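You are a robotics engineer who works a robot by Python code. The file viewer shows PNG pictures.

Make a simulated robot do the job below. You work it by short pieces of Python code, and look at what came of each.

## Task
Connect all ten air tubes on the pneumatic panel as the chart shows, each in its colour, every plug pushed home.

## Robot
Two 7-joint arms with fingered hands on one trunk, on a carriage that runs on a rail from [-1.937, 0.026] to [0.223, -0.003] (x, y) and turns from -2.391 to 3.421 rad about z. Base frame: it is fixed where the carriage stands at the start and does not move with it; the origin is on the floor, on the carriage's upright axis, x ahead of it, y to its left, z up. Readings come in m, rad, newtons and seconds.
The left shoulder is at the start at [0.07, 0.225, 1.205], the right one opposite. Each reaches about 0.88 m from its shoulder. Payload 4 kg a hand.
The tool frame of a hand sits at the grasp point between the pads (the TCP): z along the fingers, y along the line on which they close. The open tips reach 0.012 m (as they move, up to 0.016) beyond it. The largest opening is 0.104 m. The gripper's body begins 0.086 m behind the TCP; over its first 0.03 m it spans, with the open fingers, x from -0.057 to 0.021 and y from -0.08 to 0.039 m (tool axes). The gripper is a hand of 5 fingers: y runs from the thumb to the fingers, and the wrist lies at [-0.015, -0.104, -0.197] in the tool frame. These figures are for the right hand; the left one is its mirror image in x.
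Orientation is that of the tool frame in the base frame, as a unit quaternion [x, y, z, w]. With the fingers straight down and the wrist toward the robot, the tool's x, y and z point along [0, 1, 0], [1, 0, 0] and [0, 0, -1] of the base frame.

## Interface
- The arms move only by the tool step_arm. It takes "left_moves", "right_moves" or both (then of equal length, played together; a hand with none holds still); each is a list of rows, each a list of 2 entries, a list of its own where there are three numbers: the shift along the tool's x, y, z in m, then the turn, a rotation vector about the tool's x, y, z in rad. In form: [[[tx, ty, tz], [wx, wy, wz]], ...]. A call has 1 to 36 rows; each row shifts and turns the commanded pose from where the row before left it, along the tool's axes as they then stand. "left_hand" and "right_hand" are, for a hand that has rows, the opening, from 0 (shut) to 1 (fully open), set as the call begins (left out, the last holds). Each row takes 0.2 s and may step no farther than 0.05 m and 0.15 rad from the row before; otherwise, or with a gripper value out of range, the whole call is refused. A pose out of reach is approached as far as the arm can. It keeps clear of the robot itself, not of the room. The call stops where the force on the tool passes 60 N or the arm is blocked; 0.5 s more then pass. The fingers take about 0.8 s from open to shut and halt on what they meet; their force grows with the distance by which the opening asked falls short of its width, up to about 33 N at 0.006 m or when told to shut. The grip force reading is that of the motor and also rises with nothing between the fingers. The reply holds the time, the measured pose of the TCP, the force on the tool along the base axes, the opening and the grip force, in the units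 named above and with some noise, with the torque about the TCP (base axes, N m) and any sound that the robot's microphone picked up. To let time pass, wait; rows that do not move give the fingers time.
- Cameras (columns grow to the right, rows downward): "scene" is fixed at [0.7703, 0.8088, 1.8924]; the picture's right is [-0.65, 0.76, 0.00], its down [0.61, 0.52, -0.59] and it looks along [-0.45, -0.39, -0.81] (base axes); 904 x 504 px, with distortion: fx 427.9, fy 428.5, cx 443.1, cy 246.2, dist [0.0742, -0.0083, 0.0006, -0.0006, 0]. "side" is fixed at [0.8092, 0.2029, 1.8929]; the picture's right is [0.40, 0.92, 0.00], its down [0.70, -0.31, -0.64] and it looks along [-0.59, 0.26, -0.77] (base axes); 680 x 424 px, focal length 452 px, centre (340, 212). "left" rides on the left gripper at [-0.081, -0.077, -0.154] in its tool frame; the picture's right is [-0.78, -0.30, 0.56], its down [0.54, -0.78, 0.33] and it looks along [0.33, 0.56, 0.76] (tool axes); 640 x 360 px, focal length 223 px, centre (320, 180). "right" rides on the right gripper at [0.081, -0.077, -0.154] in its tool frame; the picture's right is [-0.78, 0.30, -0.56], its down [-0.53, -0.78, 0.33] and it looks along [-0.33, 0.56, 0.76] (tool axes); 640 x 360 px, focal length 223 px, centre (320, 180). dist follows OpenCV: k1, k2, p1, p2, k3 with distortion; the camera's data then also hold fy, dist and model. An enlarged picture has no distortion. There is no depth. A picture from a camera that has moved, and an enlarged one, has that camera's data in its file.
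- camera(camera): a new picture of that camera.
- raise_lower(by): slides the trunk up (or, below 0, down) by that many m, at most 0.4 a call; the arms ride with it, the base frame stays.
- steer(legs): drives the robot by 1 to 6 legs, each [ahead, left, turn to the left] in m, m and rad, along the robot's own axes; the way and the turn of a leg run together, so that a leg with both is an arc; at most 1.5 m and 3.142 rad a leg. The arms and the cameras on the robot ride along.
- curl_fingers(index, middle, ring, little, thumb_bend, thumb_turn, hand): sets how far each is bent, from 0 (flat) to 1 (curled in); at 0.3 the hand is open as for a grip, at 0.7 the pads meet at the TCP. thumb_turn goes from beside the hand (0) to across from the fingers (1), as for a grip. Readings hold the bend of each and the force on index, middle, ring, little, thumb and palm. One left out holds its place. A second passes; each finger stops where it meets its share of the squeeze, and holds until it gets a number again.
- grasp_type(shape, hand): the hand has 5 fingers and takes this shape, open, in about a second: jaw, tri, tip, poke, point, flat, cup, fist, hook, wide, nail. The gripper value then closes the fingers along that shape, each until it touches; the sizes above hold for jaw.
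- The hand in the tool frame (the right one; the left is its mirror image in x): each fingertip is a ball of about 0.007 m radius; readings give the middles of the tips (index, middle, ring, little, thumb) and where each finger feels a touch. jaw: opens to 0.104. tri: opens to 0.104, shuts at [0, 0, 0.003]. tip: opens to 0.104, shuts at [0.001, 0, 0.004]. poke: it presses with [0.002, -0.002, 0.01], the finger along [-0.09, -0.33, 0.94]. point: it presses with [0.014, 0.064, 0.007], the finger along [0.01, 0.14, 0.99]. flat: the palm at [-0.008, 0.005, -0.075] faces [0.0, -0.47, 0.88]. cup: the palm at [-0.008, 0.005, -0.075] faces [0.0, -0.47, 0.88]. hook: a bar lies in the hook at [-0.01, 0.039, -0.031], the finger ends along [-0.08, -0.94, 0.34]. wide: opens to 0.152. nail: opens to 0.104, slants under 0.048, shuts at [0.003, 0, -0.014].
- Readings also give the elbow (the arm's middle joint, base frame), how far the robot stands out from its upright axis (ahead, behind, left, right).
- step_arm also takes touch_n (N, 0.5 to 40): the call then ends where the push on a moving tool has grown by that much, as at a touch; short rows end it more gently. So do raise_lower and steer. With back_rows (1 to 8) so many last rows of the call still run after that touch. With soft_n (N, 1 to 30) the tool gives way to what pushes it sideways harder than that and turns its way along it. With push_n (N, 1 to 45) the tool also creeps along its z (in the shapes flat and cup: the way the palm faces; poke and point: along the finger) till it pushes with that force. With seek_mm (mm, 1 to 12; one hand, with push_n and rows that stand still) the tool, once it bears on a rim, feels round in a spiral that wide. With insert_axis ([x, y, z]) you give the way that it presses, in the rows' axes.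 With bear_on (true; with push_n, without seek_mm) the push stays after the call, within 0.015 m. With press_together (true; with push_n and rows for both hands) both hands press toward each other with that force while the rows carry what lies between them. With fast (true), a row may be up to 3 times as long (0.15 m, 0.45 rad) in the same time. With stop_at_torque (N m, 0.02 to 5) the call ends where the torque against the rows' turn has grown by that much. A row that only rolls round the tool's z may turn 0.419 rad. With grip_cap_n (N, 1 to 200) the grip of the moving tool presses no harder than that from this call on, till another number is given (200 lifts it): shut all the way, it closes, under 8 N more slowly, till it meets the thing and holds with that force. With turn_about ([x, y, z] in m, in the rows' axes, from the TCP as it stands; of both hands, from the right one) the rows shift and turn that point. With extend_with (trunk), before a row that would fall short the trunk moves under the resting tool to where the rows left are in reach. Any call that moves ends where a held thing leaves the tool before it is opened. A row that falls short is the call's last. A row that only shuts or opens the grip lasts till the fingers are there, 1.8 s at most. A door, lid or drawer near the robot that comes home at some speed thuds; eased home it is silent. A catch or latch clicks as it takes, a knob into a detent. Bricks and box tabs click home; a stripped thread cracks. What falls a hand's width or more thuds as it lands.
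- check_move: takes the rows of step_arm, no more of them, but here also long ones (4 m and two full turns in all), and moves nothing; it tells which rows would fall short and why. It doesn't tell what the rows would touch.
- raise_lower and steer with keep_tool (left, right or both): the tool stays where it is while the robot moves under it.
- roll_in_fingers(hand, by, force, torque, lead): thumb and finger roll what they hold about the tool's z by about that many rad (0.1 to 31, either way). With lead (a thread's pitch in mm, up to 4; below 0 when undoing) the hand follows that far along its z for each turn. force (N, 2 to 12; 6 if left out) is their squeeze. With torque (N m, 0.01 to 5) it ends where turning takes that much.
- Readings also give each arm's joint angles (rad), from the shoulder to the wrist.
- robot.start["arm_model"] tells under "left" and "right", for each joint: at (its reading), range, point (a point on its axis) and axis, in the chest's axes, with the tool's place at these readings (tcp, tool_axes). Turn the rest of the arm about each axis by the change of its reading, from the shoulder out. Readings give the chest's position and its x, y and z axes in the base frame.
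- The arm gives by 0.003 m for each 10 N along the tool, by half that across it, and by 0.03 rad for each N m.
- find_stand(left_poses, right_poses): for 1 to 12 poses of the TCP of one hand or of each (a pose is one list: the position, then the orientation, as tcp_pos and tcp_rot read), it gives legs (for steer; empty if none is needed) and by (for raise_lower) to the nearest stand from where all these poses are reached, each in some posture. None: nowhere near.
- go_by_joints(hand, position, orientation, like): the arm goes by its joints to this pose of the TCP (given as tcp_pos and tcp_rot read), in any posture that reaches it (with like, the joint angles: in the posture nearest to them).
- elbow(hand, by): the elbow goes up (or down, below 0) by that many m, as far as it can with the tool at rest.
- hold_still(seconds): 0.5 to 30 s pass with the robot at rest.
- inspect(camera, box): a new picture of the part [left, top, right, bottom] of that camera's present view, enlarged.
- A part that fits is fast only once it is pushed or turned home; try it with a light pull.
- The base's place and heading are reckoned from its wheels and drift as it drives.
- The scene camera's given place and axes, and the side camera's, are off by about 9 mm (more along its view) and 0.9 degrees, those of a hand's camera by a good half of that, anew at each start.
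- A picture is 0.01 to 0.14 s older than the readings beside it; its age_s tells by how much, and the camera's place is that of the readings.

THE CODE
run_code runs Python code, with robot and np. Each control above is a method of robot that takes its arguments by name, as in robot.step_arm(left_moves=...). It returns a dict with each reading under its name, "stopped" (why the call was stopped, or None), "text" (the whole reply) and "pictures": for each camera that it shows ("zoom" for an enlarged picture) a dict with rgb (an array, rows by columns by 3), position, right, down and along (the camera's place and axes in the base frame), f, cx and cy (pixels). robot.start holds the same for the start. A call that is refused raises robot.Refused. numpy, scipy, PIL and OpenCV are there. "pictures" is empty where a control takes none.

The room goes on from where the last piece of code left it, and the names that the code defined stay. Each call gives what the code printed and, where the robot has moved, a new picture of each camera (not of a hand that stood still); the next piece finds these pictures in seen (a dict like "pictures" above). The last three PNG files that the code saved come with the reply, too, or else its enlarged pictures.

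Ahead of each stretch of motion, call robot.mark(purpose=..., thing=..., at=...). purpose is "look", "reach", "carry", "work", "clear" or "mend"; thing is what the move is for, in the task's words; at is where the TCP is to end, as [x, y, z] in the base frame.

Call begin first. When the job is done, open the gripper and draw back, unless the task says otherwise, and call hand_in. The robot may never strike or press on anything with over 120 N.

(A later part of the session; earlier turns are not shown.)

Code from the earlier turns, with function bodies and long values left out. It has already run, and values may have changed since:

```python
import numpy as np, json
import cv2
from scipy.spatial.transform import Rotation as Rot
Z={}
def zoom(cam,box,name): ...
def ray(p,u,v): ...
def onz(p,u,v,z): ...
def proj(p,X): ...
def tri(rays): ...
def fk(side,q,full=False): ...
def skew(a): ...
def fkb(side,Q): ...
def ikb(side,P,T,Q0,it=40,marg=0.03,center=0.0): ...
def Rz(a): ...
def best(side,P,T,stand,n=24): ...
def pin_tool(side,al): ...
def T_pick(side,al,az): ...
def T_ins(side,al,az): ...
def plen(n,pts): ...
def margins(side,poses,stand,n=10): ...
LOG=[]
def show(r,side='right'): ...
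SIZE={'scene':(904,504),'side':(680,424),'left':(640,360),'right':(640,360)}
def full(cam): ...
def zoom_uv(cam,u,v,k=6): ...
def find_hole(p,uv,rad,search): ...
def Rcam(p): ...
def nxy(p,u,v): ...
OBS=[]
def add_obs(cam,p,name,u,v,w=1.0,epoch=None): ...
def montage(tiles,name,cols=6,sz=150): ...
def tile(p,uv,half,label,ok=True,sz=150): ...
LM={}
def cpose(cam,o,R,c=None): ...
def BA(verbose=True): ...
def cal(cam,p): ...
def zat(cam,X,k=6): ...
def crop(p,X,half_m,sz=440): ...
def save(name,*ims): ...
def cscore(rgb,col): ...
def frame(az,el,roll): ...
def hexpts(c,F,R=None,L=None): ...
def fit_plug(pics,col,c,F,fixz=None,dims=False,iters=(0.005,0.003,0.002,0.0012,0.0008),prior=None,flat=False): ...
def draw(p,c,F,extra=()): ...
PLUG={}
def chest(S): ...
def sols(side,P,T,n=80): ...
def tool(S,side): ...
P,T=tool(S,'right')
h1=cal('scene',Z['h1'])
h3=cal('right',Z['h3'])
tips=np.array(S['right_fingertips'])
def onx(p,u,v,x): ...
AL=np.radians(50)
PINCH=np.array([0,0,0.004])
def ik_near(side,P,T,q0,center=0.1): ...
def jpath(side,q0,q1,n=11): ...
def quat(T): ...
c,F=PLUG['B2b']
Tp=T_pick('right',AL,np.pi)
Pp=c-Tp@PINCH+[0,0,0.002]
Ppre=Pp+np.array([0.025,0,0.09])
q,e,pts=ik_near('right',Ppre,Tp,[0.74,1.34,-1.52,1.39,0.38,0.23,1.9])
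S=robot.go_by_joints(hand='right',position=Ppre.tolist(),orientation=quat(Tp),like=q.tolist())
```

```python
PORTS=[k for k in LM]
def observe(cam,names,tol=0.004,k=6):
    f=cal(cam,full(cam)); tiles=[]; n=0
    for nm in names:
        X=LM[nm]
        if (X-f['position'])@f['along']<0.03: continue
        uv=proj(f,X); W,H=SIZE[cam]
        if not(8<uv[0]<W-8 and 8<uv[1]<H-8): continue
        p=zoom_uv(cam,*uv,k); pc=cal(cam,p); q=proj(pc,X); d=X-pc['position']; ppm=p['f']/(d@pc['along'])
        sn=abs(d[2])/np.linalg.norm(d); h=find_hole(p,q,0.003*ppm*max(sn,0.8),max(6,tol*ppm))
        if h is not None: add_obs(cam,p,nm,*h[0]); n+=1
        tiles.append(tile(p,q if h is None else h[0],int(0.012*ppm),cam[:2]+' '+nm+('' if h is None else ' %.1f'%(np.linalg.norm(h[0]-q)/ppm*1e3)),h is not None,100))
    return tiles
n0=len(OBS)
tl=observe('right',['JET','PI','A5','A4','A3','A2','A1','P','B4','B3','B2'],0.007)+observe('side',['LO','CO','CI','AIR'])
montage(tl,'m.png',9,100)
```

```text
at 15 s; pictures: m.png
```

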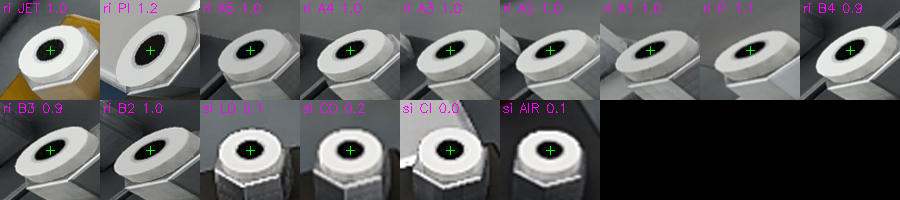

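```python
s=BA()
def recal(p0,cam,old):
    # re-apply a new calibration to a picture that was calibrated with 'old'
    R=Rcam(p0)@Rot.from_rotvec(old[3:]).as_matrix().T; o=p0['position']-R@old[:3]
    q=dict(p0); q.update(position=o,right=R[:,0],down=R[:,1],along=R[:,2]); return cal(cam,q)
c,F=PLUG['B2b']
cr=crop(zat('right',c,4),c,0.035)
c2_,F2_,i=fit_plug([cr],'B',c,F,fixz=LM['PI'][2]-0.047,flat=True); print(c2_,F2_[:,2],i)
c2_,F2_,i=fit_plug([cr],'B',c,F,flat=True); print(c2_,F2_[:,2],i)
X=np.array([0.39,0.72,0.865]); cy=[crop(zat(k,X,4),X,0.05) for k in ('right','scene','side')]
save('p.png',draw(cr,c2_,F2_),cy[0]); save('q.png',cy[1],cy[2])
```

```text
scene [-0.0002 -0.002  -0.0121  0.0084  0.012  -0.002 ] sd [0.0029 0.0026 0.0043 0.0017 0.0019 0.002 ] rms 0.18
side [-0.0018 -0.0009  0.0019 -0.006   0.0001 -0.0098] sd [0.0032 0.0025 0.0041 0.0017 0.0024 0.0019] rms 0.14
right [-0.0026  0.0001  0.0011 -0.0049 -0.0033 -0.0004] sd [0.002  0.0018 0.0023 0.0018 0.0021 0.0022] rms 0.13
left [ 0.0004 -0.0023 -0.0021 -0.0012  0.0018 -0.003 ] sd [0.0019 0.0021 0.0026 0.0028 0.003  0.0027] rms 0.1
A1 [-0.0645  0.7051  0.922 ] [0.0014 0.0028 0.0017]
A2 [-0.0206  0.7045  0.922 ] [0.0014 0.0027 0.0017]
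A3 [0.0232 0.7039 0.922 ] [0.0015 0.0027 0.0017]
A4 [0.0671 0.7033 0.922 ] [0.0015 0.0027 0.0017]
A5 [0.111  0.7027 0.922 ] [0.0016 0.0026 0.0017]
AIR [-0.1898  0.6641  0.918 ] [0.0014 0.0028 0.0017]
B1 [-0.0657  0.6264  0.922 ] [0.0014 0.0026 0.0017]
B2 [-0.0218  0.6257  0.9219] [0.0014 0.0026 0.0017]
B3 [0.0221 0.6251 0.9219] [0.0014 0.0026 0.0017]
B4 [0.066  0.6245 0.922 ] [0.0015 0.0025 0.0017]
CI [-0.0732  0.5177  0.9128] [0.0013 0.0025 0.0017]
CO [-0.1989  0.5195  0.9128] [0.0013 0.0026 0.0017]
GI [0.1945 0.4041 0.9128] [0.0016 0.0022 0.0017]
GO [0.0688 0.406  0.9128] [0.0014 0.0023 0.0017]
JET [0.2001 0.6585 0.9119] [0.0016 0.0025 0.0018]
LI [-0.0749  0.4079  0.9127] [0.0013 0.0024 0.0017]
LO [-0.2005  0.4098  0.9128] [0.0013 0.0025 0.0017]
P [-0.1084  0.7058  0.922 ] [0.0014 0.0028 0.0017]
PI [0.1961 0.5139 0.9128] [0.0016 0.0023 0.0017]
PO [0.0704 0.5156 0.9128] [0.0014 0.0024 0.0017]
[0.3726 0.6418 0.8658] [-1.      0.0044 -0.    ] {'n': 69, 'good': 66, 'R': np.float64(0.008), 'L': np.float64(0.024)}
[0.3721 0.6423 0.8639] [-1.      0.0065 -0.0002] {'n': 70, 'good': 65, 'R': np.float64(0.008), 'L': np.float64(0.024)}
at 15 s; pictures: p.png, q.png
```

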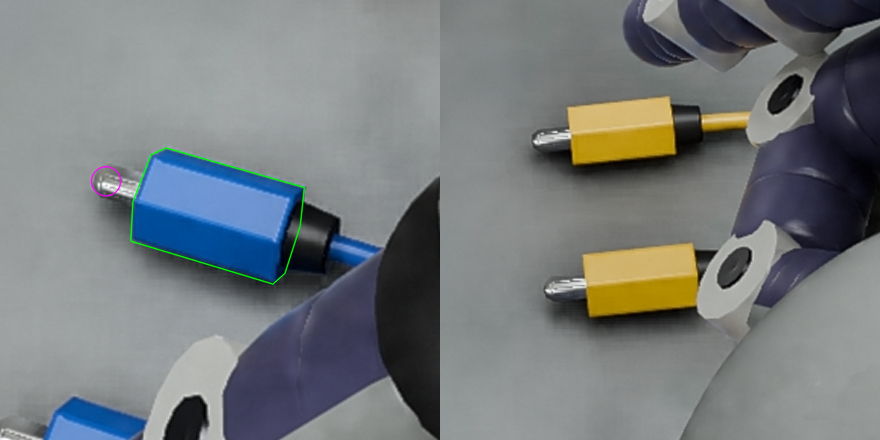

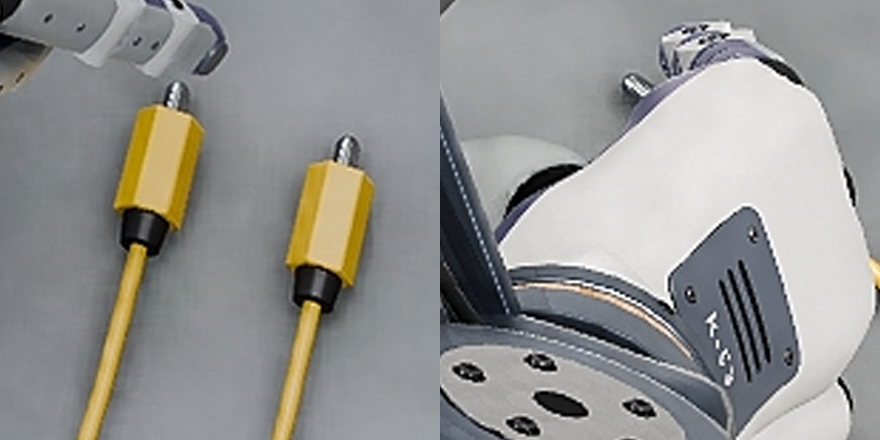

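```python
from scipy.spatial.transform import Slerp
from scipy.interpolate import PchipInterpolator
def path(P0,T0,wps,v=0.045,w=0.14,ease=True,nmin=1):
    Ps=np.array([P0]+[p for p,_ in wps]); Rs=Rot.from_matrix(np.array([T0]+[t for _,t in wps]))
    seg=np.maximum(np.linalg.norm(np.diff(Ps,axis=0),axis=1)/v,(Rs[:-1].inv()*Rs[1:]).magnitude()/w)+1e-6
    s=np.r_[0,np.cumsum(seg)]; fp=PchipInterpolator(s,Ps) if len(Ps)>2 else (lambda t:Ps[0]+(Ps[1]-Ps[0])*(np.asarray(t)/s[-1])[:,None]); fr=Slerp(s,Rs)
    n=max(nmin,int(np.ceil(s[-1]+(1 if ease and s[-1]>1.5 else 0))))
    while True:
        wt=np.ones(n)
        if ease and n>=3: wt[0]=0.6; wt[-1]=0.4
        t=np.clip(np.r_[0,np.cumsum(wt)]/wt.sum()*s[-1],0,s[-1]); P=fp(t); R=fr(t); rows=[]
        for i in range(n): rows.append([R[i].inv().apply(P[i+1]-P[i]).tolist(),(R[i].inv()*R[i+1]).as_rotvec().tolist()])
        if max(np.linalg.norm(r[0]) for r in rows)<0.0495 and max(np.linalg.norm(r[1]) for r in rows)<0.149: return rows
        n+=1
def step(side,rows,hand=None,**kw):
    global S
    a={side+'_moves':rows}
    if hand is not None: a[side+'_hand']=float(hand)
    S=robot.step_arm(**a,**kw); LOG.append(S); return S
def go(side,wps,hand=None,v=0.045,w=0.14,nmin=1,check=False,**kw):
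    P,T=tool(S,side); rows=path(P,T,wps,v,w,nmin=nmin)
    if check: return robot.check_move(**{side+'_moves':rows})['text']
    for i in range(0,len(rows),36):
        step(side,rows[i:i+36],hand,**kw)
        if S['stopped']: break
    P,T=tool(S,side); print('go',len(rows),'rows; stopped',S['stopped'],'err mm',np.round((P-wps[-1][0])*1e3,1),'deg',np.round(np.degrees(Rot.from_matrix(T@wps[-1][1].T).as_rotvec()),1),'F',S[side+'_wrist_force'],'open',S[side+'_opening'],'q',np.round(S[side+'_joint angles'],2))
    return S
ZP=0.8655
c=np.array([0.3726,0.6418,ZP]); Tp=T_pick('right',AL,np.pi-0.004); Pp=c-Tp@PINCH
go('right',[(Pp+[0.002,0,0.045],Tp),(Pp+[0,0,0.018],Tp)],hand=0.028/0.104,v=0.02)
print(S['right_fingertips'],S['right_bend'])
cr=crop(zat('right',c+[0,0,0.01],3),c+[0,0,0.01],0.04); P,T=tool(S,'right'); tp=P+np.array(S['right_fingertips'])@T.T
c2_,F2_,i=fit_plug([cr],'B',c,F,fixz=ZP,flat=True); print(c2_,i,tp)
save('p.png',draw(cr,c2_,F2_,tp),draw(crop(zat('scene',c),c+[0,0,0.01],0.05),c,F,tp))
```

```text
go 5 rows; stopped None err mm [-0.9 -0.3  0.4] deg [0.1 0.1 0.2] F [0.8, 0.1, 0.5] open 0.0278 q [ 0.68  1.39 -1.4   1.45  0.13  0.21  2.14]
[[0.0015, 0.0106, 0.0018], [-0.0096, -0.0035, -0.0483], [-0.0245, -0.0068, -0.0557], [-0.0362, -0.0076, -0.0628], [0.0013, -0.0168, 0.0006]] [0.7, 0.94, 0.96, 0.97, 0.59, 1.0]
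[0.3722 0.6434 0.8655] {'n': 41, 'good': 34, 'R': np.float64(0.008), 'L': np.float64(0.024)} [[0.372  0.6521 0.8866]
 [0.4128 0.6379 0.9177]
 [0.4289 0.6346 0.9138]
 [0.4424 0.6338 0.9117]
 [0.3729 0.6247 0.8873]]
at 16 s; pictures: scene, right, side, p.png
```

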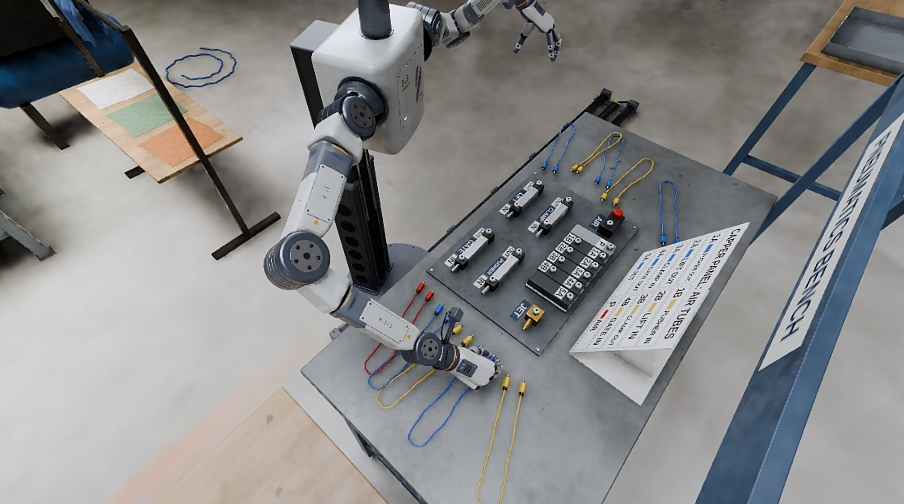

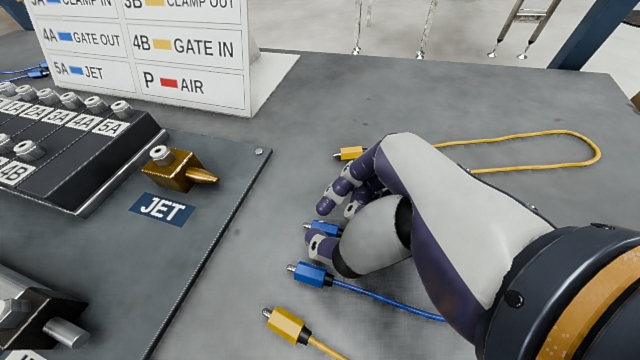

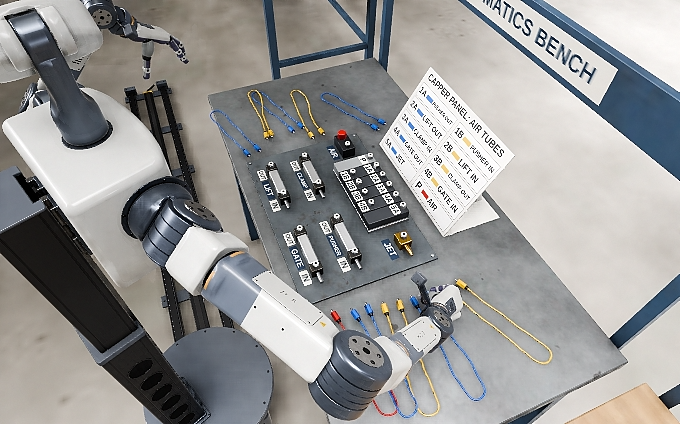

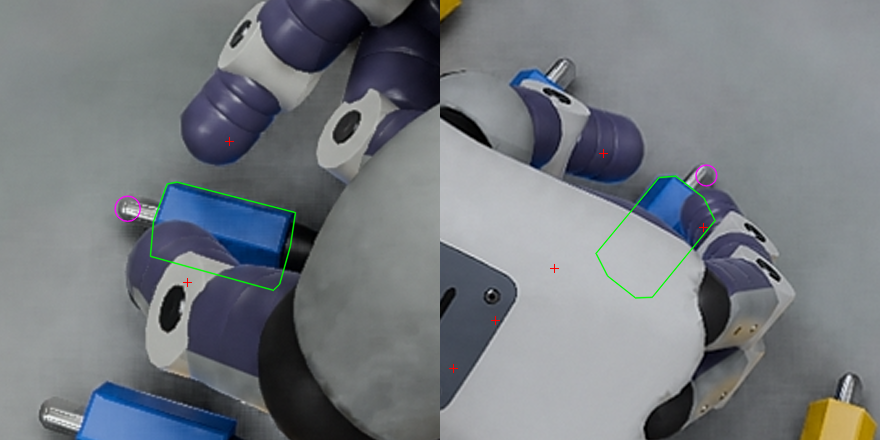

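```python
r=robot.camera(camera='right'); print(r['text'])
cr=crop(zat('right',c+[0,0,0.02],3),c+[0,0,0.02],0.03); cs=crop(zat('scene',c),c+[0,0,0.02],0.03); cd=crop(zat('side',c),c+[0,0,0.02],0.03)
def balls(p,S,side):
    im=np.ascontiguousarray(p['rgb']).copy(); P,T=tool(S,side)
    for i in (0,4):
        X=P+T@S[side+'_fingertips'][i]; ppm=p['f']/((X-p['position'])@p['along']); cv2.circle(im,tuple(np.round(proj(p,X)-0.5).astype(int).tolist()),int(0.007*ppm),(255,255,0),1,cv2.LINE_AA)
    q=dict(p); q['rgb']=im; return q
save('p.png',balls(cr,S,'right'),balls(cs,S,'right'),balls(cd,S,'right'))
```

```text
taken
at 16 s; pictures: p.png
```

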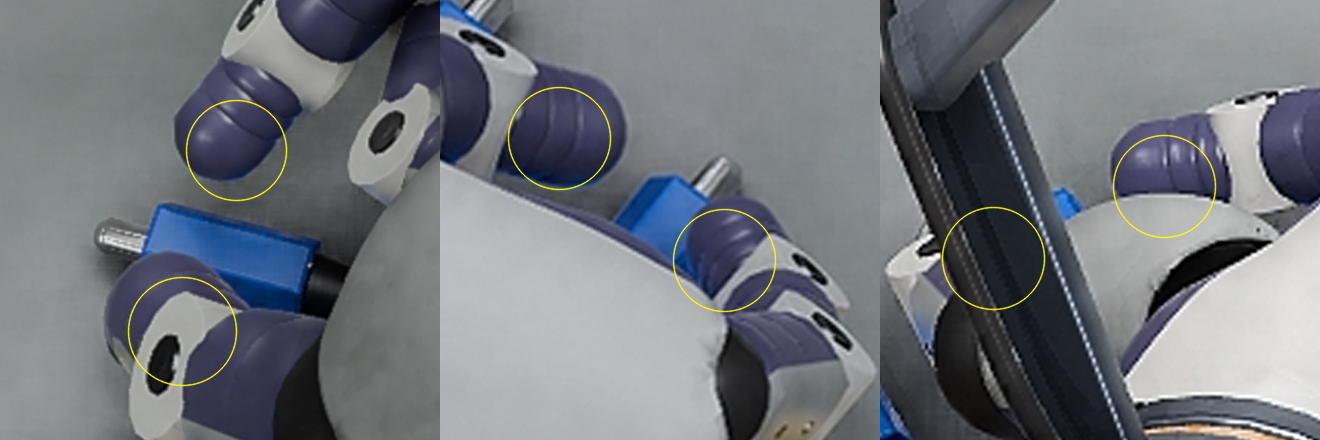

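```python
PINCH=np.array([0.002,-0.0025,0.003])
c=np.array([0.3726,0.6422,ZP]); Pp=c-Tp@PINCH
go('right',[(Pp+[0,0,0.014],Tp)],hand=0.38,nmin=2); print(S['right_fingertips'],S['right_bend'])
go('right',[(Pp+[0,0,-0.003],Tp)],v=0.003,touch_n=2.5); print(S['text'])
P,T=tool(S,'right'); print(P+np.array(S['right_fingertips'])@T.T)
cr=crop(zat('right',c,3),c,0.03); cs=crop(zat('scene',c),c,0.03); cd=crop(zat('side',c),c,0.03)
save('p.png',draw(balls(cr,S,'right'),c,F),balls(cs,S,'right'),balls(cd,S,'right'))
```

```text
go 2 rows; stopped None err mm [0.7 0.5 0.5] deg [0.1 0.1 0.2] F [0.2, 0.3, 0.0] open 0.0382 q [ 0.67  1.36 -1.39  1.42  0.13  0.22  2.13]
[[-0.0004, 0.0257, 0.0041], [-0.0088, -0.0029, -0.0469], [-0.0246, -0.0076, -0.0549], [-0.036, -0.0079, -0.0622], [-0.0005, -0.028, 0.0025]] [0.55, 0.93, 0.95, 0.96, 0.57, 1.0]
go 7 rows; stopped stopped in row 6 (right hand): the force on the tool changed by as much as was asked; the commanded pose now lies on the row's line, as far along as the tool got err mm [0.6 0.5 9.8] deg [-0.1 -0.  -0.1] F [-0.3, 0.6, -0.5] open 0.0389 q [ 0.64  1.35 -1.37  1.4   0.15  0.22  2.1 ]
t: 18.4
left_tcp_pos: [-0.3993, 0.1965, 1.1822]
left_tcp_rot: [-0.18, 0.984, 0.001, 0.001]
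left_wrist_force: [-0.2, 0.2, 0.0]
left_wrist_torque: [0.0, -0.02, 0.0]
left_opening: 0.1036
left_finger_force: 0.1
left_shape: jaw
left_bend: [0.3, 0.3, 0.3, 0.3, 0.3, 0.97]
left_finger forces: [0.0, 0.2, 0.0, 0.0, 0.1, 0.1]
left_fingertips: [[-0.0069, 0.0582, 0.0031], [0.0108, 0.0599, 0.0039], [0.0281, 0.0601, -0.0001], [0.0426, 0.0568, -0.019], [0.0001, -0.0595, 0.0032]]
left_joint angles: [-0.119, 1.065, 0.787, 2.332, 1.279, -1.784, 0.372]
left_elbow: [-0.3928, -0.1267, 1.1511]
right_tcp_pos: [0.3767, 0.6452, 0.8733]
right_tcp_rot: [0.003, 0.94, 0.0, -0.342]
right_wrist_force: [-0.3, 0.6, -0.5]
right_wrist_torque: [-0.02, 0.02, 0.0]
right_opening: 0.0389
right_finger_force: 0.1
right_shape: tip
right_bend: [0.54, 0.93, 0.95, 0.96, 0.55, 1.0]
right_finger forces: [0.0, 0.1, 0.0, 0.0, 0.7, 0.1]
right_fingertips: [[-0.0002, 0.0272, 0.0042], [-0.0088, -0.0029, -0.0469], [-0.0246, -0.0076, -0.0549], [-0.036, -0.0079, -0.0622], [-0.0005, -0.028, 0.0025]]
right_touch: [-, -, -, -, [-0.0049, -0.0298, 0.0106]]
right_joint angles: [0.639, 1.349, -1.37, 1.4, 0.154, 0.222, 2.101]
right_elbow: [0.5937, 0.313, 1.2286]
right joints allow a turn about the tool's z of: [0.175, -1.222]
trunk travel left (down, up): [-0.798, 0.142]
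robot x, y, heading: [0.1238, -0.0022, 1.932]
stands out: [0.955, 0.235, 2.167, 0.615]
chest position: [0.1231, -0.0025, 1.3019]
chest axes: [[-0.355, 0.9349, 0.0001], [-0.9349, -0.355, 0.0], [0.0001, -0.0001, 1.0]]
stopped in row 6 (right hand): the force on the tool changed by as much as was asked; the commanded pose now lies on the row's line, as far along as the tool got
[[0.3743 0.6724 0.8699]
 [0.4136 0.6422 0.9036]
 [0.4308 0.6373 0.8996]
 [0.4442 0.637  0.8978]
 [0.3753 0.6172 0.8711]]
at 18 s; pictures: scene, right, side, p.png
```

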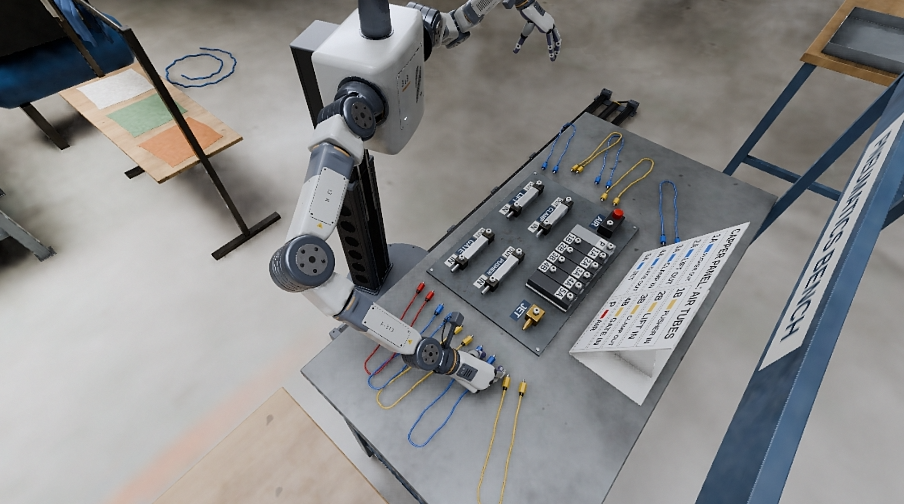

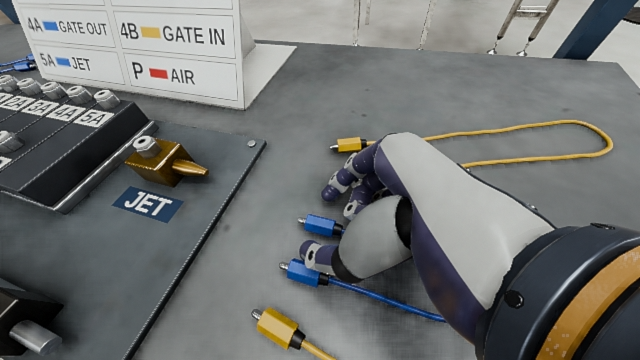

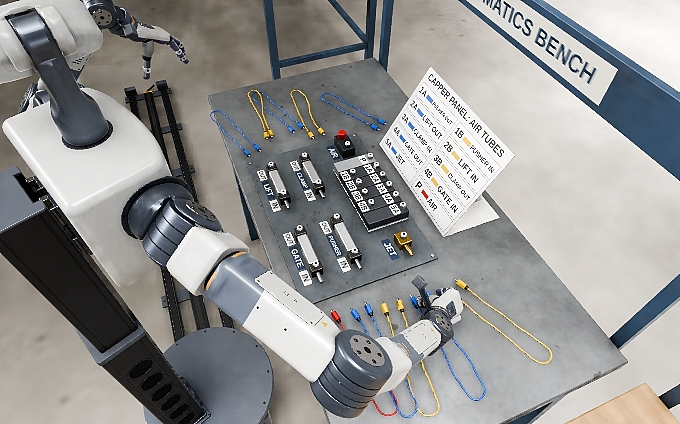

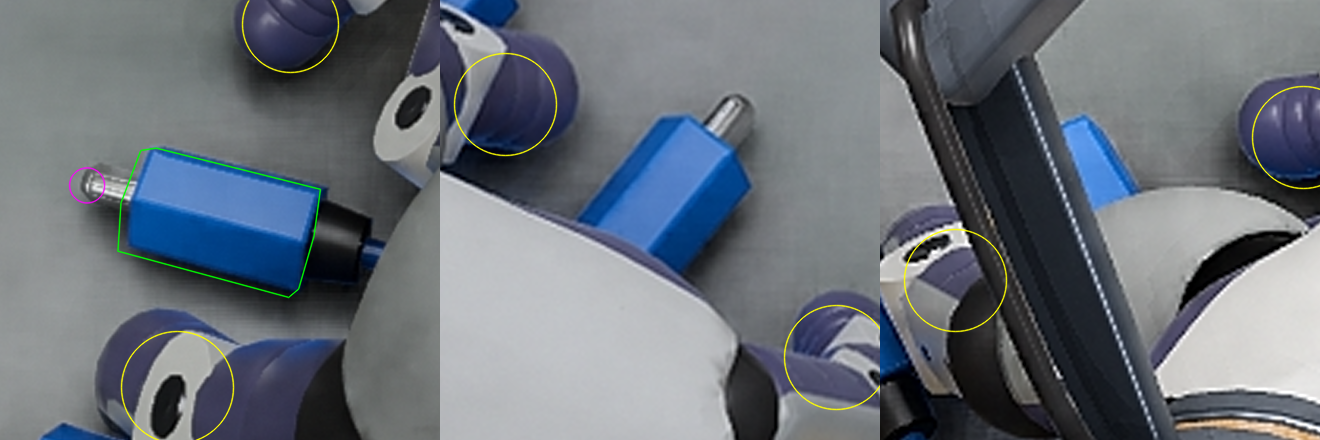

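```python
EXTRA=[lambda X,idx:(X[idx['PI'],2]-0.9163)/0.0006]
tl=observe('right',['JET','A5','A4','A3','B4'],0.005); montage(tl,'m.png',9,100)
s=BA()
ZP=LM['PI'][2]-0.0474
cr=crop(zat('right',c,3),c,0.035); cs=crop(zat('scene',c),c,0.035); cd=crop(zat('side',c),c,0.035)
c,F,i=fit_plug([cr,cs],'B',c,F,flat=True); print(c,F[:,2],i,ZP,T.T@(c-P))
save('p.png',draw(balls(cr,S,'right'),c,F),draw(balls(cs,S,'right'),c,F),balls(cd,S,'right'))
```

```text
scene [-0.0022 -0.0037 -0.0162  0.0087  0.0118 -0.0024] sd [0.0027 0.0025 0.004  0.0017 0.0019 0.002 ] rms 0.19
side [-0.0021 -0.0016 -0.0034 -0.0059 -0.0006 -0.0101] sd [0.0032 0.0025 0.0035 0.0017 0.0023 0.0018] rms 0.15
right [-0.0022 -0.0001 -0.0031 -0.005  -0.0032 -0.0013] sd [0.002  0.0018 0.0014 0.0017 0.002  0.0021] rms 0.16
left [-0.0011 -0.0014 -0.0058 -0.0013  0.0019 -0.0035] sd [0.0017 0.002  0.0021 0.0028 0.003  0.0027] rms 0.12
A1 [-0.0639  0.7037  0.925 ] [0.0014 0.0026 0.0007]
A2 [-0.0199  0.703   0.925 ] [0.0014 0.0025 0.0007]
A3 [0.0239 0.7025 0.925 ] [0.0015 0.0025 0.0007]
A4 [0.068  0.7019 0.925 ] [0.0015 0.0025 0.0007]
A5 [0.1119 0.7013 0.925 ] [0.0015 0.0024 0.0007]
AIR [-0.1894  0.6625  0.921 ] [0.0013 0.0026 0.0007]
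B1 [-0.065   0.6248  0.925 ] [0.0013 0.0024 0.0007]
B2 [-0.021   0.6242  0.925 ] [0.0013 0.0024 0.0007]
B3 [0.0229 0.6236 0.925 ] [0.0014 0.0024 0.0007]
B4 [0.0669 0.623  0.925 ] [0.0014 0.0023 0.0007]
CI [-0.0726  0.5159  0.9159] [0.0013 0.0023 0.0006]
CO [-0.1984  0.5177  0.9159] [0.0012 0.0024 0.0006]
GI [0.1957 0.4024 0.9158] [0.0015 0.002  0.0006]
GO [0.0698 0.4041 0.9158] [0.0014 0.0021 0.0006]
JET [0.2013 0.6572 0.915 ] [0.0016 0.0023 0.0007]
LI [-0.0742  0.406   0.9158] [0.0013 0.0022 0.0006]
LO [-0.2     0.4078  0.9158] [0.0012 0.0023 0.0006]
P [-0.1078  0.7043  0.925 ] [0.0013 0.0026 0.0007]
PI [0.1973 0.5123 0.9158] [0.0015 0.0021 0.0006]
PO [0.0713 0.514  0.9158] [0.0014 0.0022 0.0006]
[0.3745 0.6403 0.87  ] [-1.      0.003  -0.0002] {'n': 125, 'good': 95, 'R': np.float64(0.008), 'L': np.float64(0.024)} 0.8684412279103227 [-0.0005 -0.0049  0.0039]
at 18 s; pictures: m.png, p.png
```

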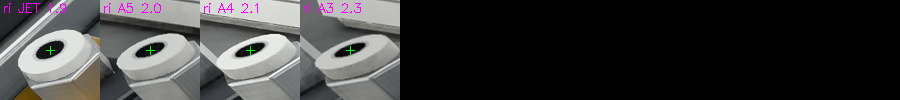

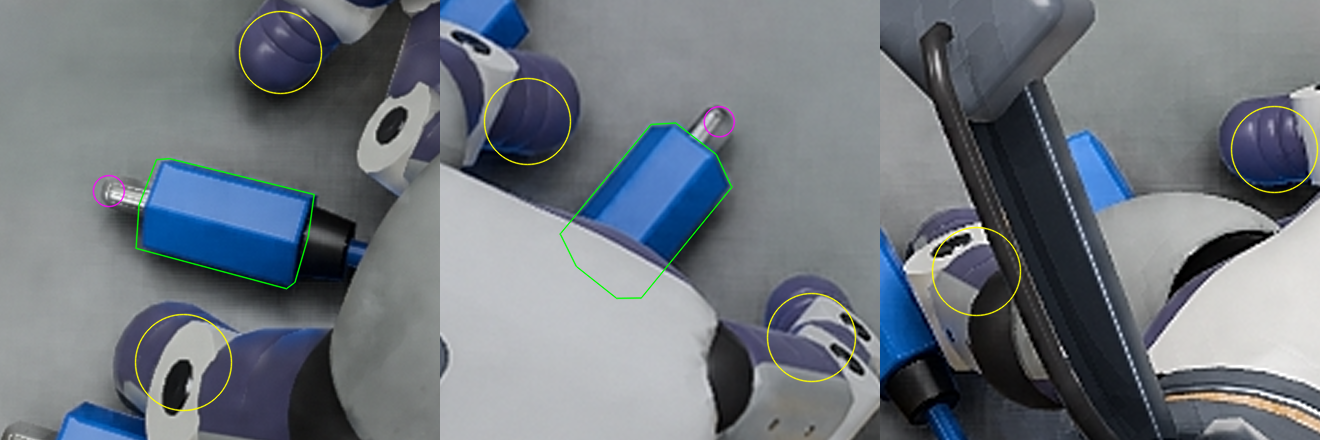

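```python
def fing(side): print({k[len(side)+1:]:S.get(k) for k in [side+'_opening',side+'_finger_force',side+'_finger forces',side+'_bend',side+'_touch',side+'_wrist_force',side+'_wrist_torque']}, 'tips',S[side+'_fingertips'][0],S[side+'_fingertips'][4], 'stopped',S['stopped'])
Z3=[[0,0,0],[0,0,0]]
step('right',[[[0.0002,-0.003,-0.0002],[0,0,0]],Z3,Z3,Z3],hand=0.0,grip_cap_n=18); fing('right')
P,T=tool(S,'right')
cr=crop(zat('right',c,3),c,0.035); cs=crop(zat('scene',c),c,0.035); cd=crop(zat('side',c),c,0.035)
c,F,i=fit_plug([cr,cs],'B',c,F); print(c,F[:,2],F[:,0],i,T.T@(c-P),T.T@F[:,2])
save('p.png',draw(cr,c,F),draw(cs,c,F),cd)
```

```text
{'opening': 0.006, 'finger_force': 8.3, 'finger forces': [2.1, 0.0, 0.0, 0.0, 1.8, 0.0], 'bend': [0.65, 0.93, 0.95, 0.96, 0.66, 1.0], 'touch': [[-0.0016, 0.0065, 0.0068], None, None, None, [-0.0018, -0.0087, 0.0058]], 'wrist_force': [0.2, 0.8, 2.1], 'wrist_torque': [-0.02, 0.03, 0.0]} tips [0.0003, 0.011, 0.0049] [-0.0007, -0.0151, 0.0041] stopped None
[0.3733 0.6403 0.8684] [-0.9987  0.0136 -0.0484] [-0.0232 -0.9788  0.2033] {'n': 79, 'good': 45, 'R': np.float64(0.008), 'L': np.float64(0.024)} [-0.0005 -0.0022  0.0058] [0.7354 0.0073 0.6776]
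at 20 s; pictures: scene, right, side, p.png
```

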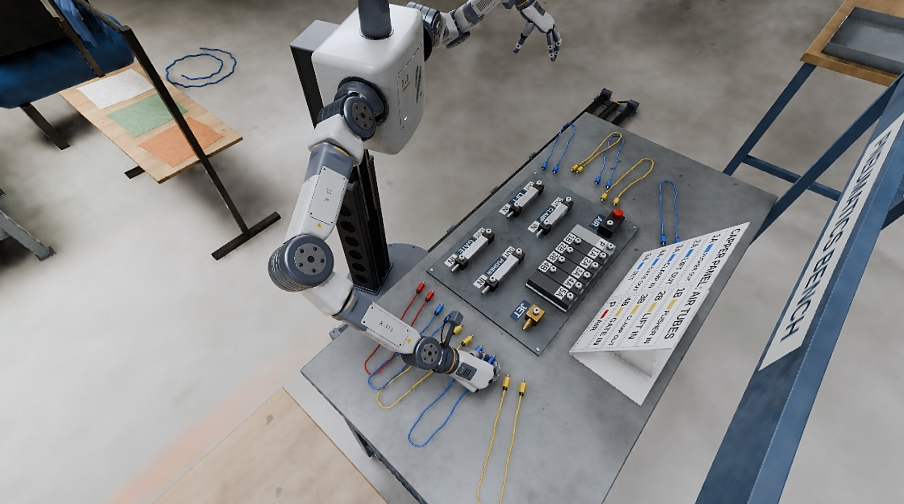

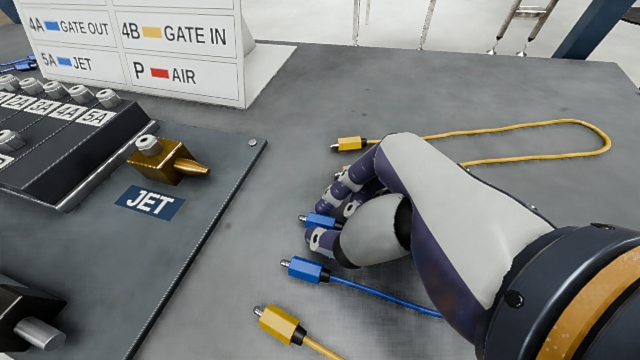

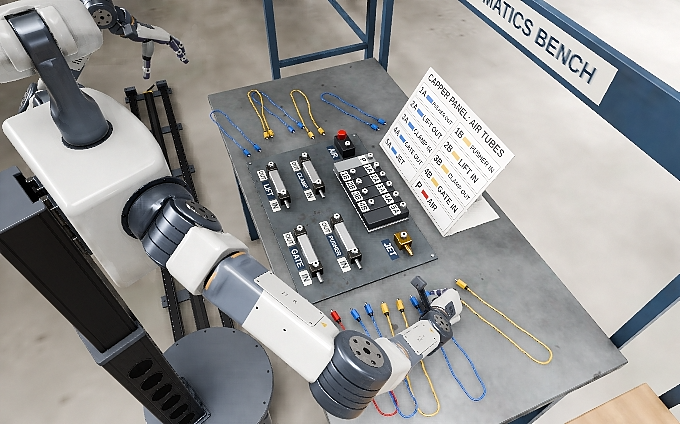

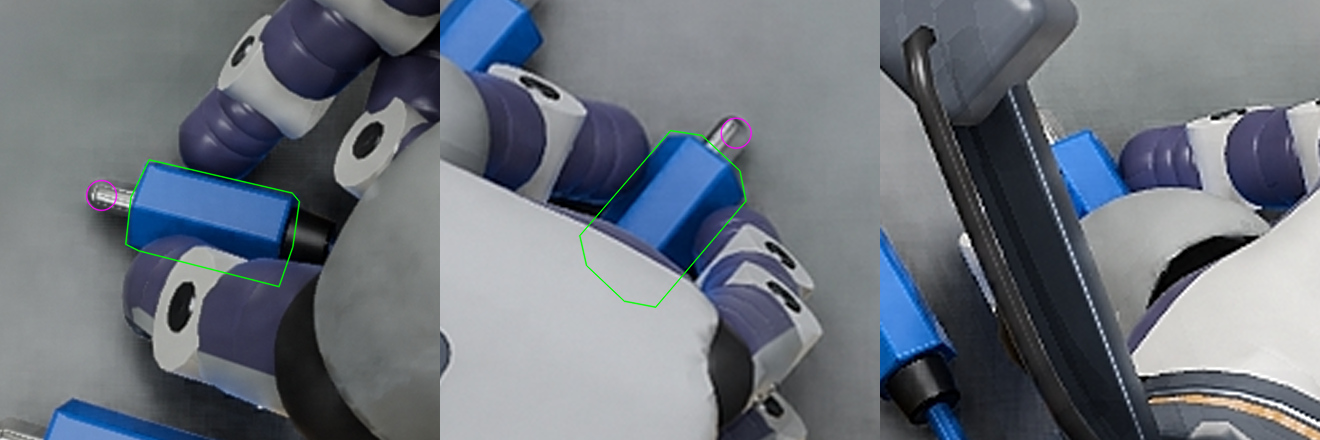

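```python
S=robot.hold_still(seconds=0.6); fing('right')
```

```text
{'opening': 0.0065, 'finger_force': 17.9, 'finger forces': [16.3, 0.0, 0.1, 0.0, 13.4, 0.1], 'bend': [0.71, 0.96, 0.98, 0.99, 0.67, 1.0], 'touch': [[0.0004, 0.0046, 0.0067], None, None, None, [-0.0009, -0.0064, 0.0034]], 'wrist_force': [-0.2, -0.1, 4.6], 'wrist_torque': [-0.02, 0.06, 0.0]} tips [0.0012, 0.0053, 0.003] [-0.001, -0.0074, 0.001] stopped None
at 20 s; pictures: scene, side
```

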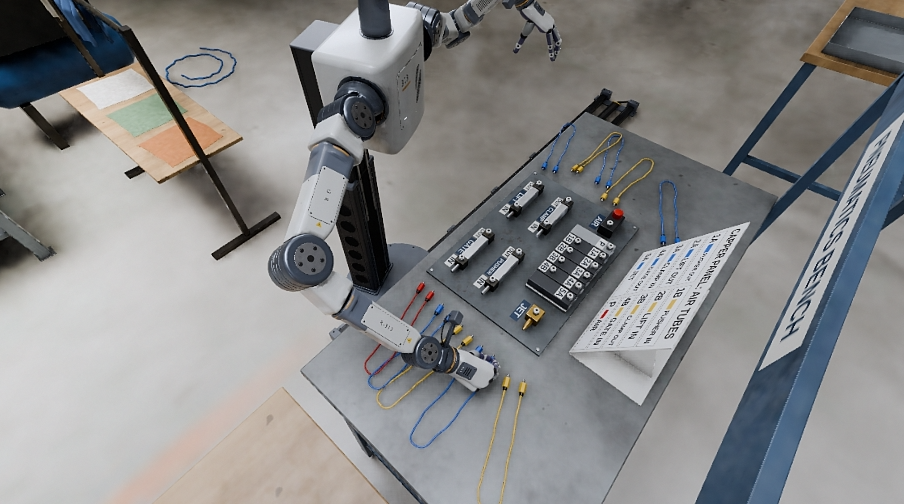

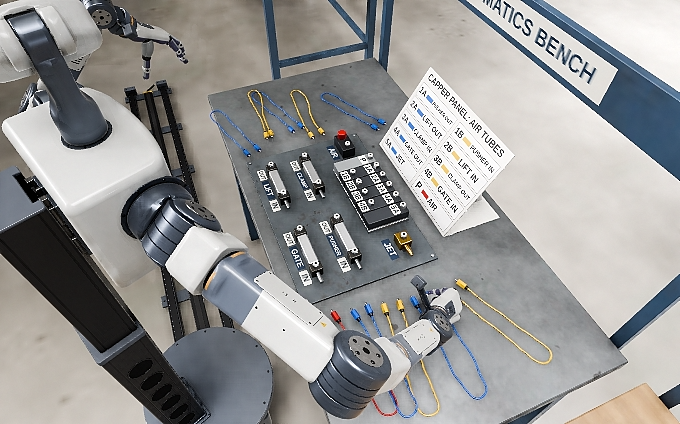

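```python
P,T=tool(S,'right')
cr=crop(zat('right',c,3),c,0.035); cs=crop(zat('scene',c),c,0.035); cd=crop(zat('side',c),c,0.035)
c,F,i=fit_plug([cr,cs],'B',c,F); print(c,F[:,2],F[:,0],i,T.T@(c-P),T.T@F[:,2])
save('p.png',cr,cs,cd)
```

```text
[0.3751 0.6421 0.8704] [-0.9679 -0.25   -0.0265] [ 0.249  -0.9678  0.0381] {'n': 52, 'good': 39, 'R': np.float64(0.008), 'L': np.float64(0.024)} [-0.0031  0.0016  0.0037] [ 0.7238 -0.2543  0.6415]
at 20 s; pictures: p.png
```

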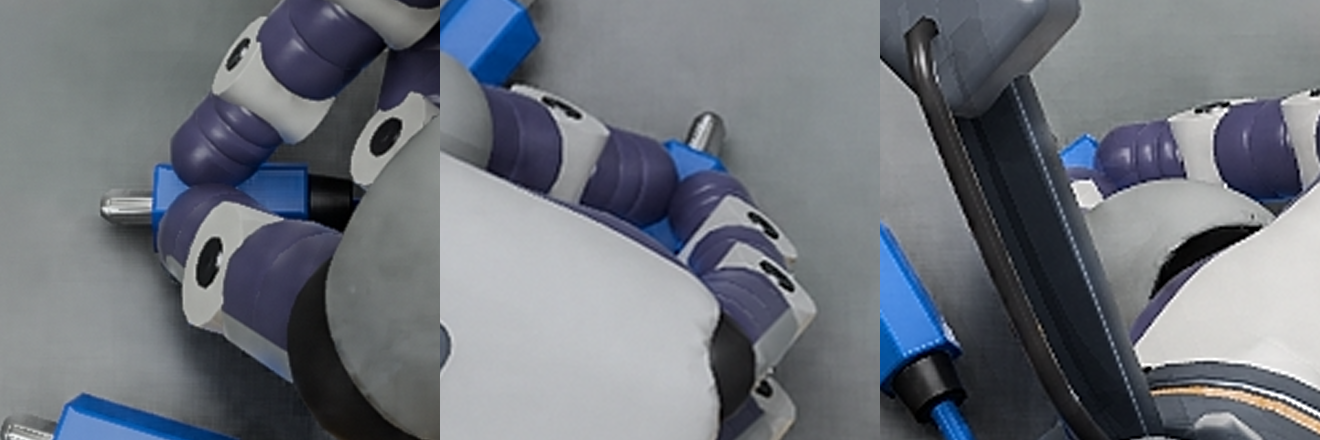

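```python
for r in LOG[-3:]+[S]:
    P,T=tool(r,'right'); print(r['t'],P,(P+np.array(r['right_fingertips'])@T.T)[[0,4]].ravel(),[None if t is None else np.round(P+T@t,4) for t in r.get('right_touch',[])])
cr=crop(zat('right',c,5),c,0.022,600); cs=crop(zat('scene',c),c,0.022,600)
c,F,i=fit_plug([cr,cs],'B',np.array([0.375,0.642,0.868]),frame(np.radians(194),0,0)); print(c,F[:,2],F[:,0],i)
save('p.png',draw(balls(cr,S,'right'),c,F),draw(balls(cs,S,'right'),c,F)); save('q.png',cr,cs)
```

```text
16.8 [0.3768 0.6452 0.881 ] [0.3745 0.6709 0.8777 0.3756 0.6172 0.8787] []
18.4 [0.3767 0.6452 0.8733] [0.3743 0.6724 0.8699 0.3753 0.6172 0.8711] [None, None, None, None, array([0.3735, 0.6154, 0.8621])]
19.7 [0.3767 0.6425 0.8732] [0.3734 0.6535 0.8696 0.3745 0.6274 0.8696] [array([0.3736, 0.649 , 0.867 ]), None, None, None, array([0.3743, 0.6338, 0.8676])]
20.3 [0.3751 0.6405 0.8752] [0.3723 0.6458 0.8737 0.3752 0.6331 0.8738] [array([0.3705, 0.6451, 0.8703]), None, None, None, array([0.3736, 0.6341, 0.872 ])]
[0.3751 0.6421 0.8704] [-0.9676 -0.2523 -0.0091] [ 0.2521 -0.9675  0.0196] {'n': 50, 'good': 45, 'R': np.float64(0.008), 'L': np.float64(0.024)}
at 20 s; pictures: p.png, q.png
```

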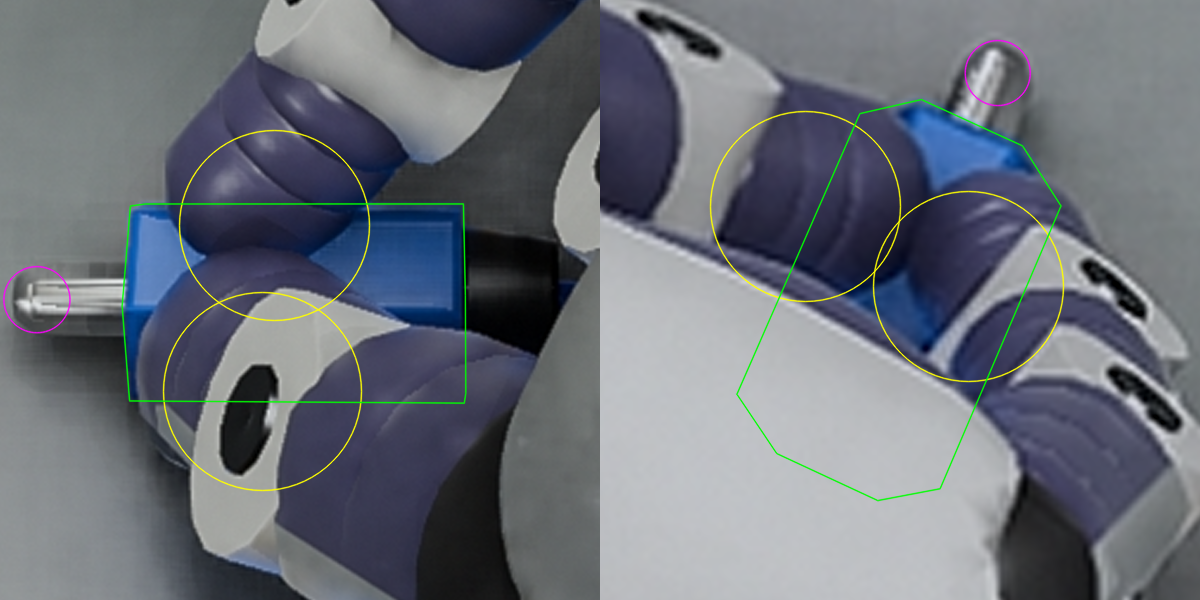

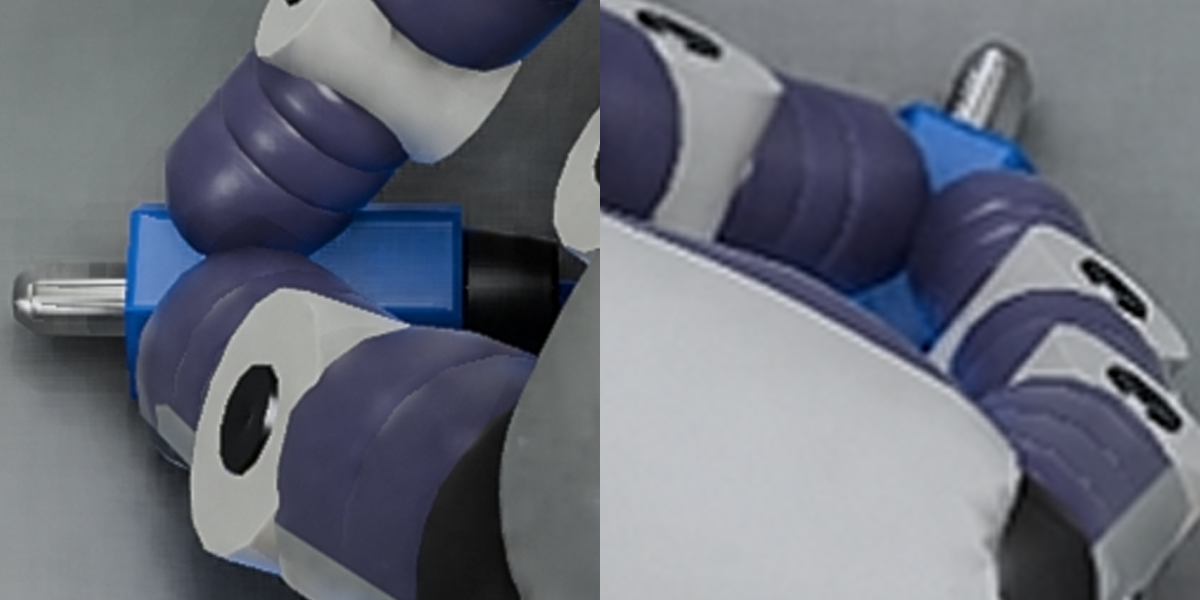

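```python
robot.mark(purpose='mend',thing='grip on the blue plug',at=Pp.round(3).tolist())
step('right',[Z3]*5,hand=0.0,grip_cap_n=6); fing('right')
P,T=tool(S,'right'); print(P,(P+np.array(S['right_fingertips'])@T.T)[[0,4]].ravel())
cr=crop(zat('right',c,5),c,0.022,600); cs=crop(zat('scene',c),c,0.022,600)
c,F,i=fit_plug([cr,cs],'B',c,F); print(c,F[:,2],F[:,0],i)
save('p.png',draw(balls(cr,S,'right'),c,F),draw(balls(cs,S,'right'),c,F))
```

```text
{'opening': 0.0064, 'finger_force': 6.2, 'finger forces': [5.3, 0.0, 0.0, 0.0, 3.3, 0.0], 'bend': [0.7, 1.0, 1.0, 1.0, 0.67, 1.0], 'touch': [[0.0006, 0.0044, 0.004], None, None, None, [0.0004, -0.006, 0.0035]], 'wrist_force': [-0.1, 0.7, 2.8], 'wrist_torque': [-0.01, 0.04, -0.01]} tips [0.0017, 0.0054, 0.003] [0.0005, -0.0087, 0.0024] stopped None
[0.3757 0.6415 0.8759] [0.3725 0.6469 0.8747 0.3737 0.6328 0.8744]
[0.375  0.6427 0.8712] [-0.9091 -0.3933 -0.1374] [ 0.379  -0.9177  0.1194] {'n': 35, 'good': 16, 'R': np.float64(0.008), 'L': np.float64(0.024)}
at 22 s; pictures: scene, side, p.png
```

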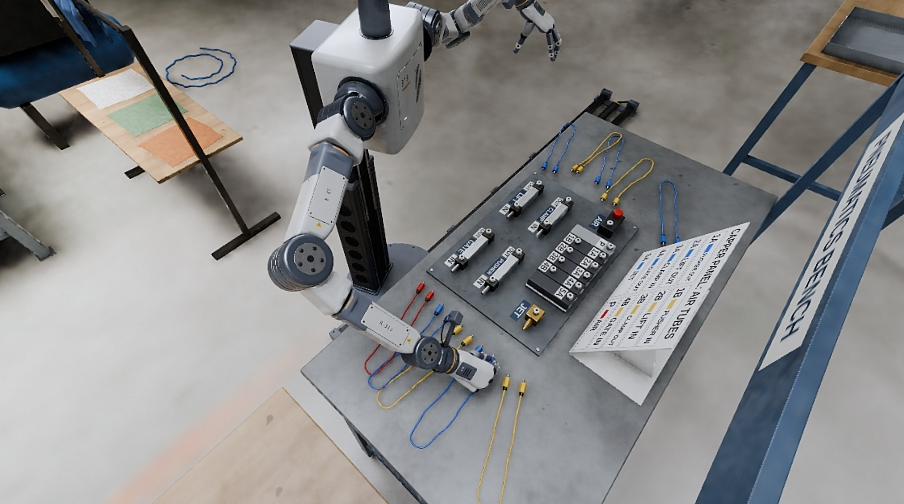

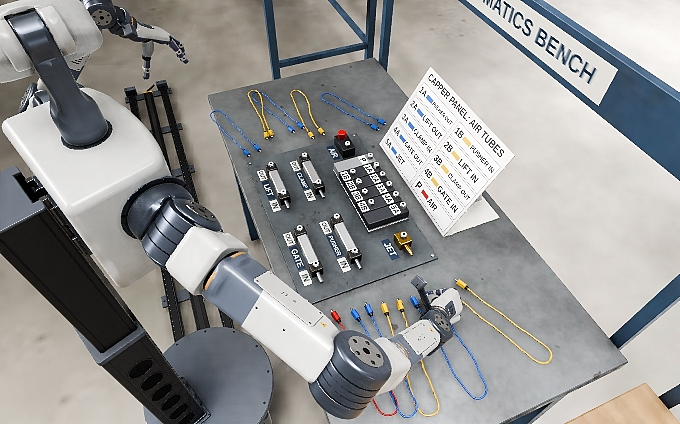

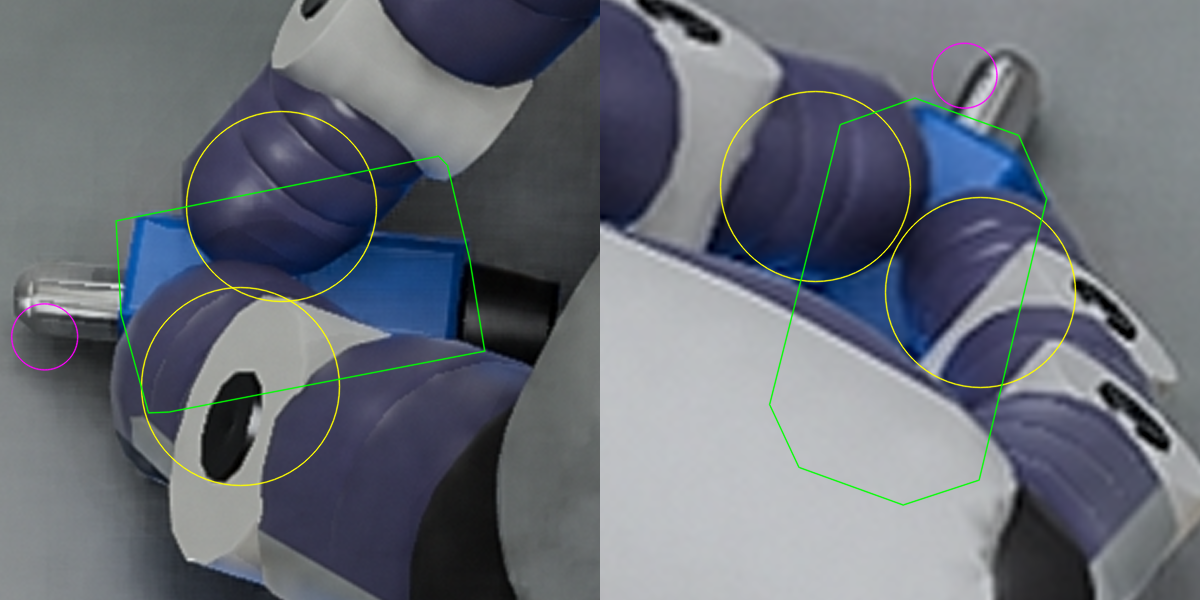

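```python
step('right',[Z3]*4,hand=0.28); fing('right')
P,T=tool(S,'right'); print(P,(P+np.array(S['right_fingertips'])@T.T)[[0,4]].ravel())
cr=crop(zat('right',c,4),c,0.028,600); cs=crop(zat('scene',c),c,0.028,600)
c,F,i=fit_plug([cr,cs],'B',np.array([0.375,0.642,0.869]),frame(np.radians(188),0,0),flat=True); print(c,F[:,2],F[:,0],i)
save('p.png',draw(balls(cr,S,'right'),c,F),draw(balls(cs,S,'right'),c,F))
```

```text
{'opening': 0.0277, 'finger_force': 0.0, 'finger forces': [0.0, 0.0, 0.0, 0.1, 0.1, 0.0], 'bend': [0.58, 0.93, 0.95, 0.96, 0.59, 1.0], 'touch': None, 'wrist_force': [0.0, 0.2, -0.6], 'wrist_torque': [-0.01, 0.02, -0.01]} tips [0.0004, 0.0224, 0.004] [-0.0006, -0.0229, 0.0028] stopped None
[0.3756 0.6416 0.8754] [0.3728 0.664  0.8726 0.3742 0.6187 0.8729]
[0.3746 0.6409 0.8689] [-0.9926 -0.1217 -0.0001] [ 0.1217 -0.9926  0.0062] {'n': 121, 'good': 106, 'R': np.float64(0.008), 'L': np.float64(0.024)}
at 24 s; pictures: scene, right, side, p.png
```

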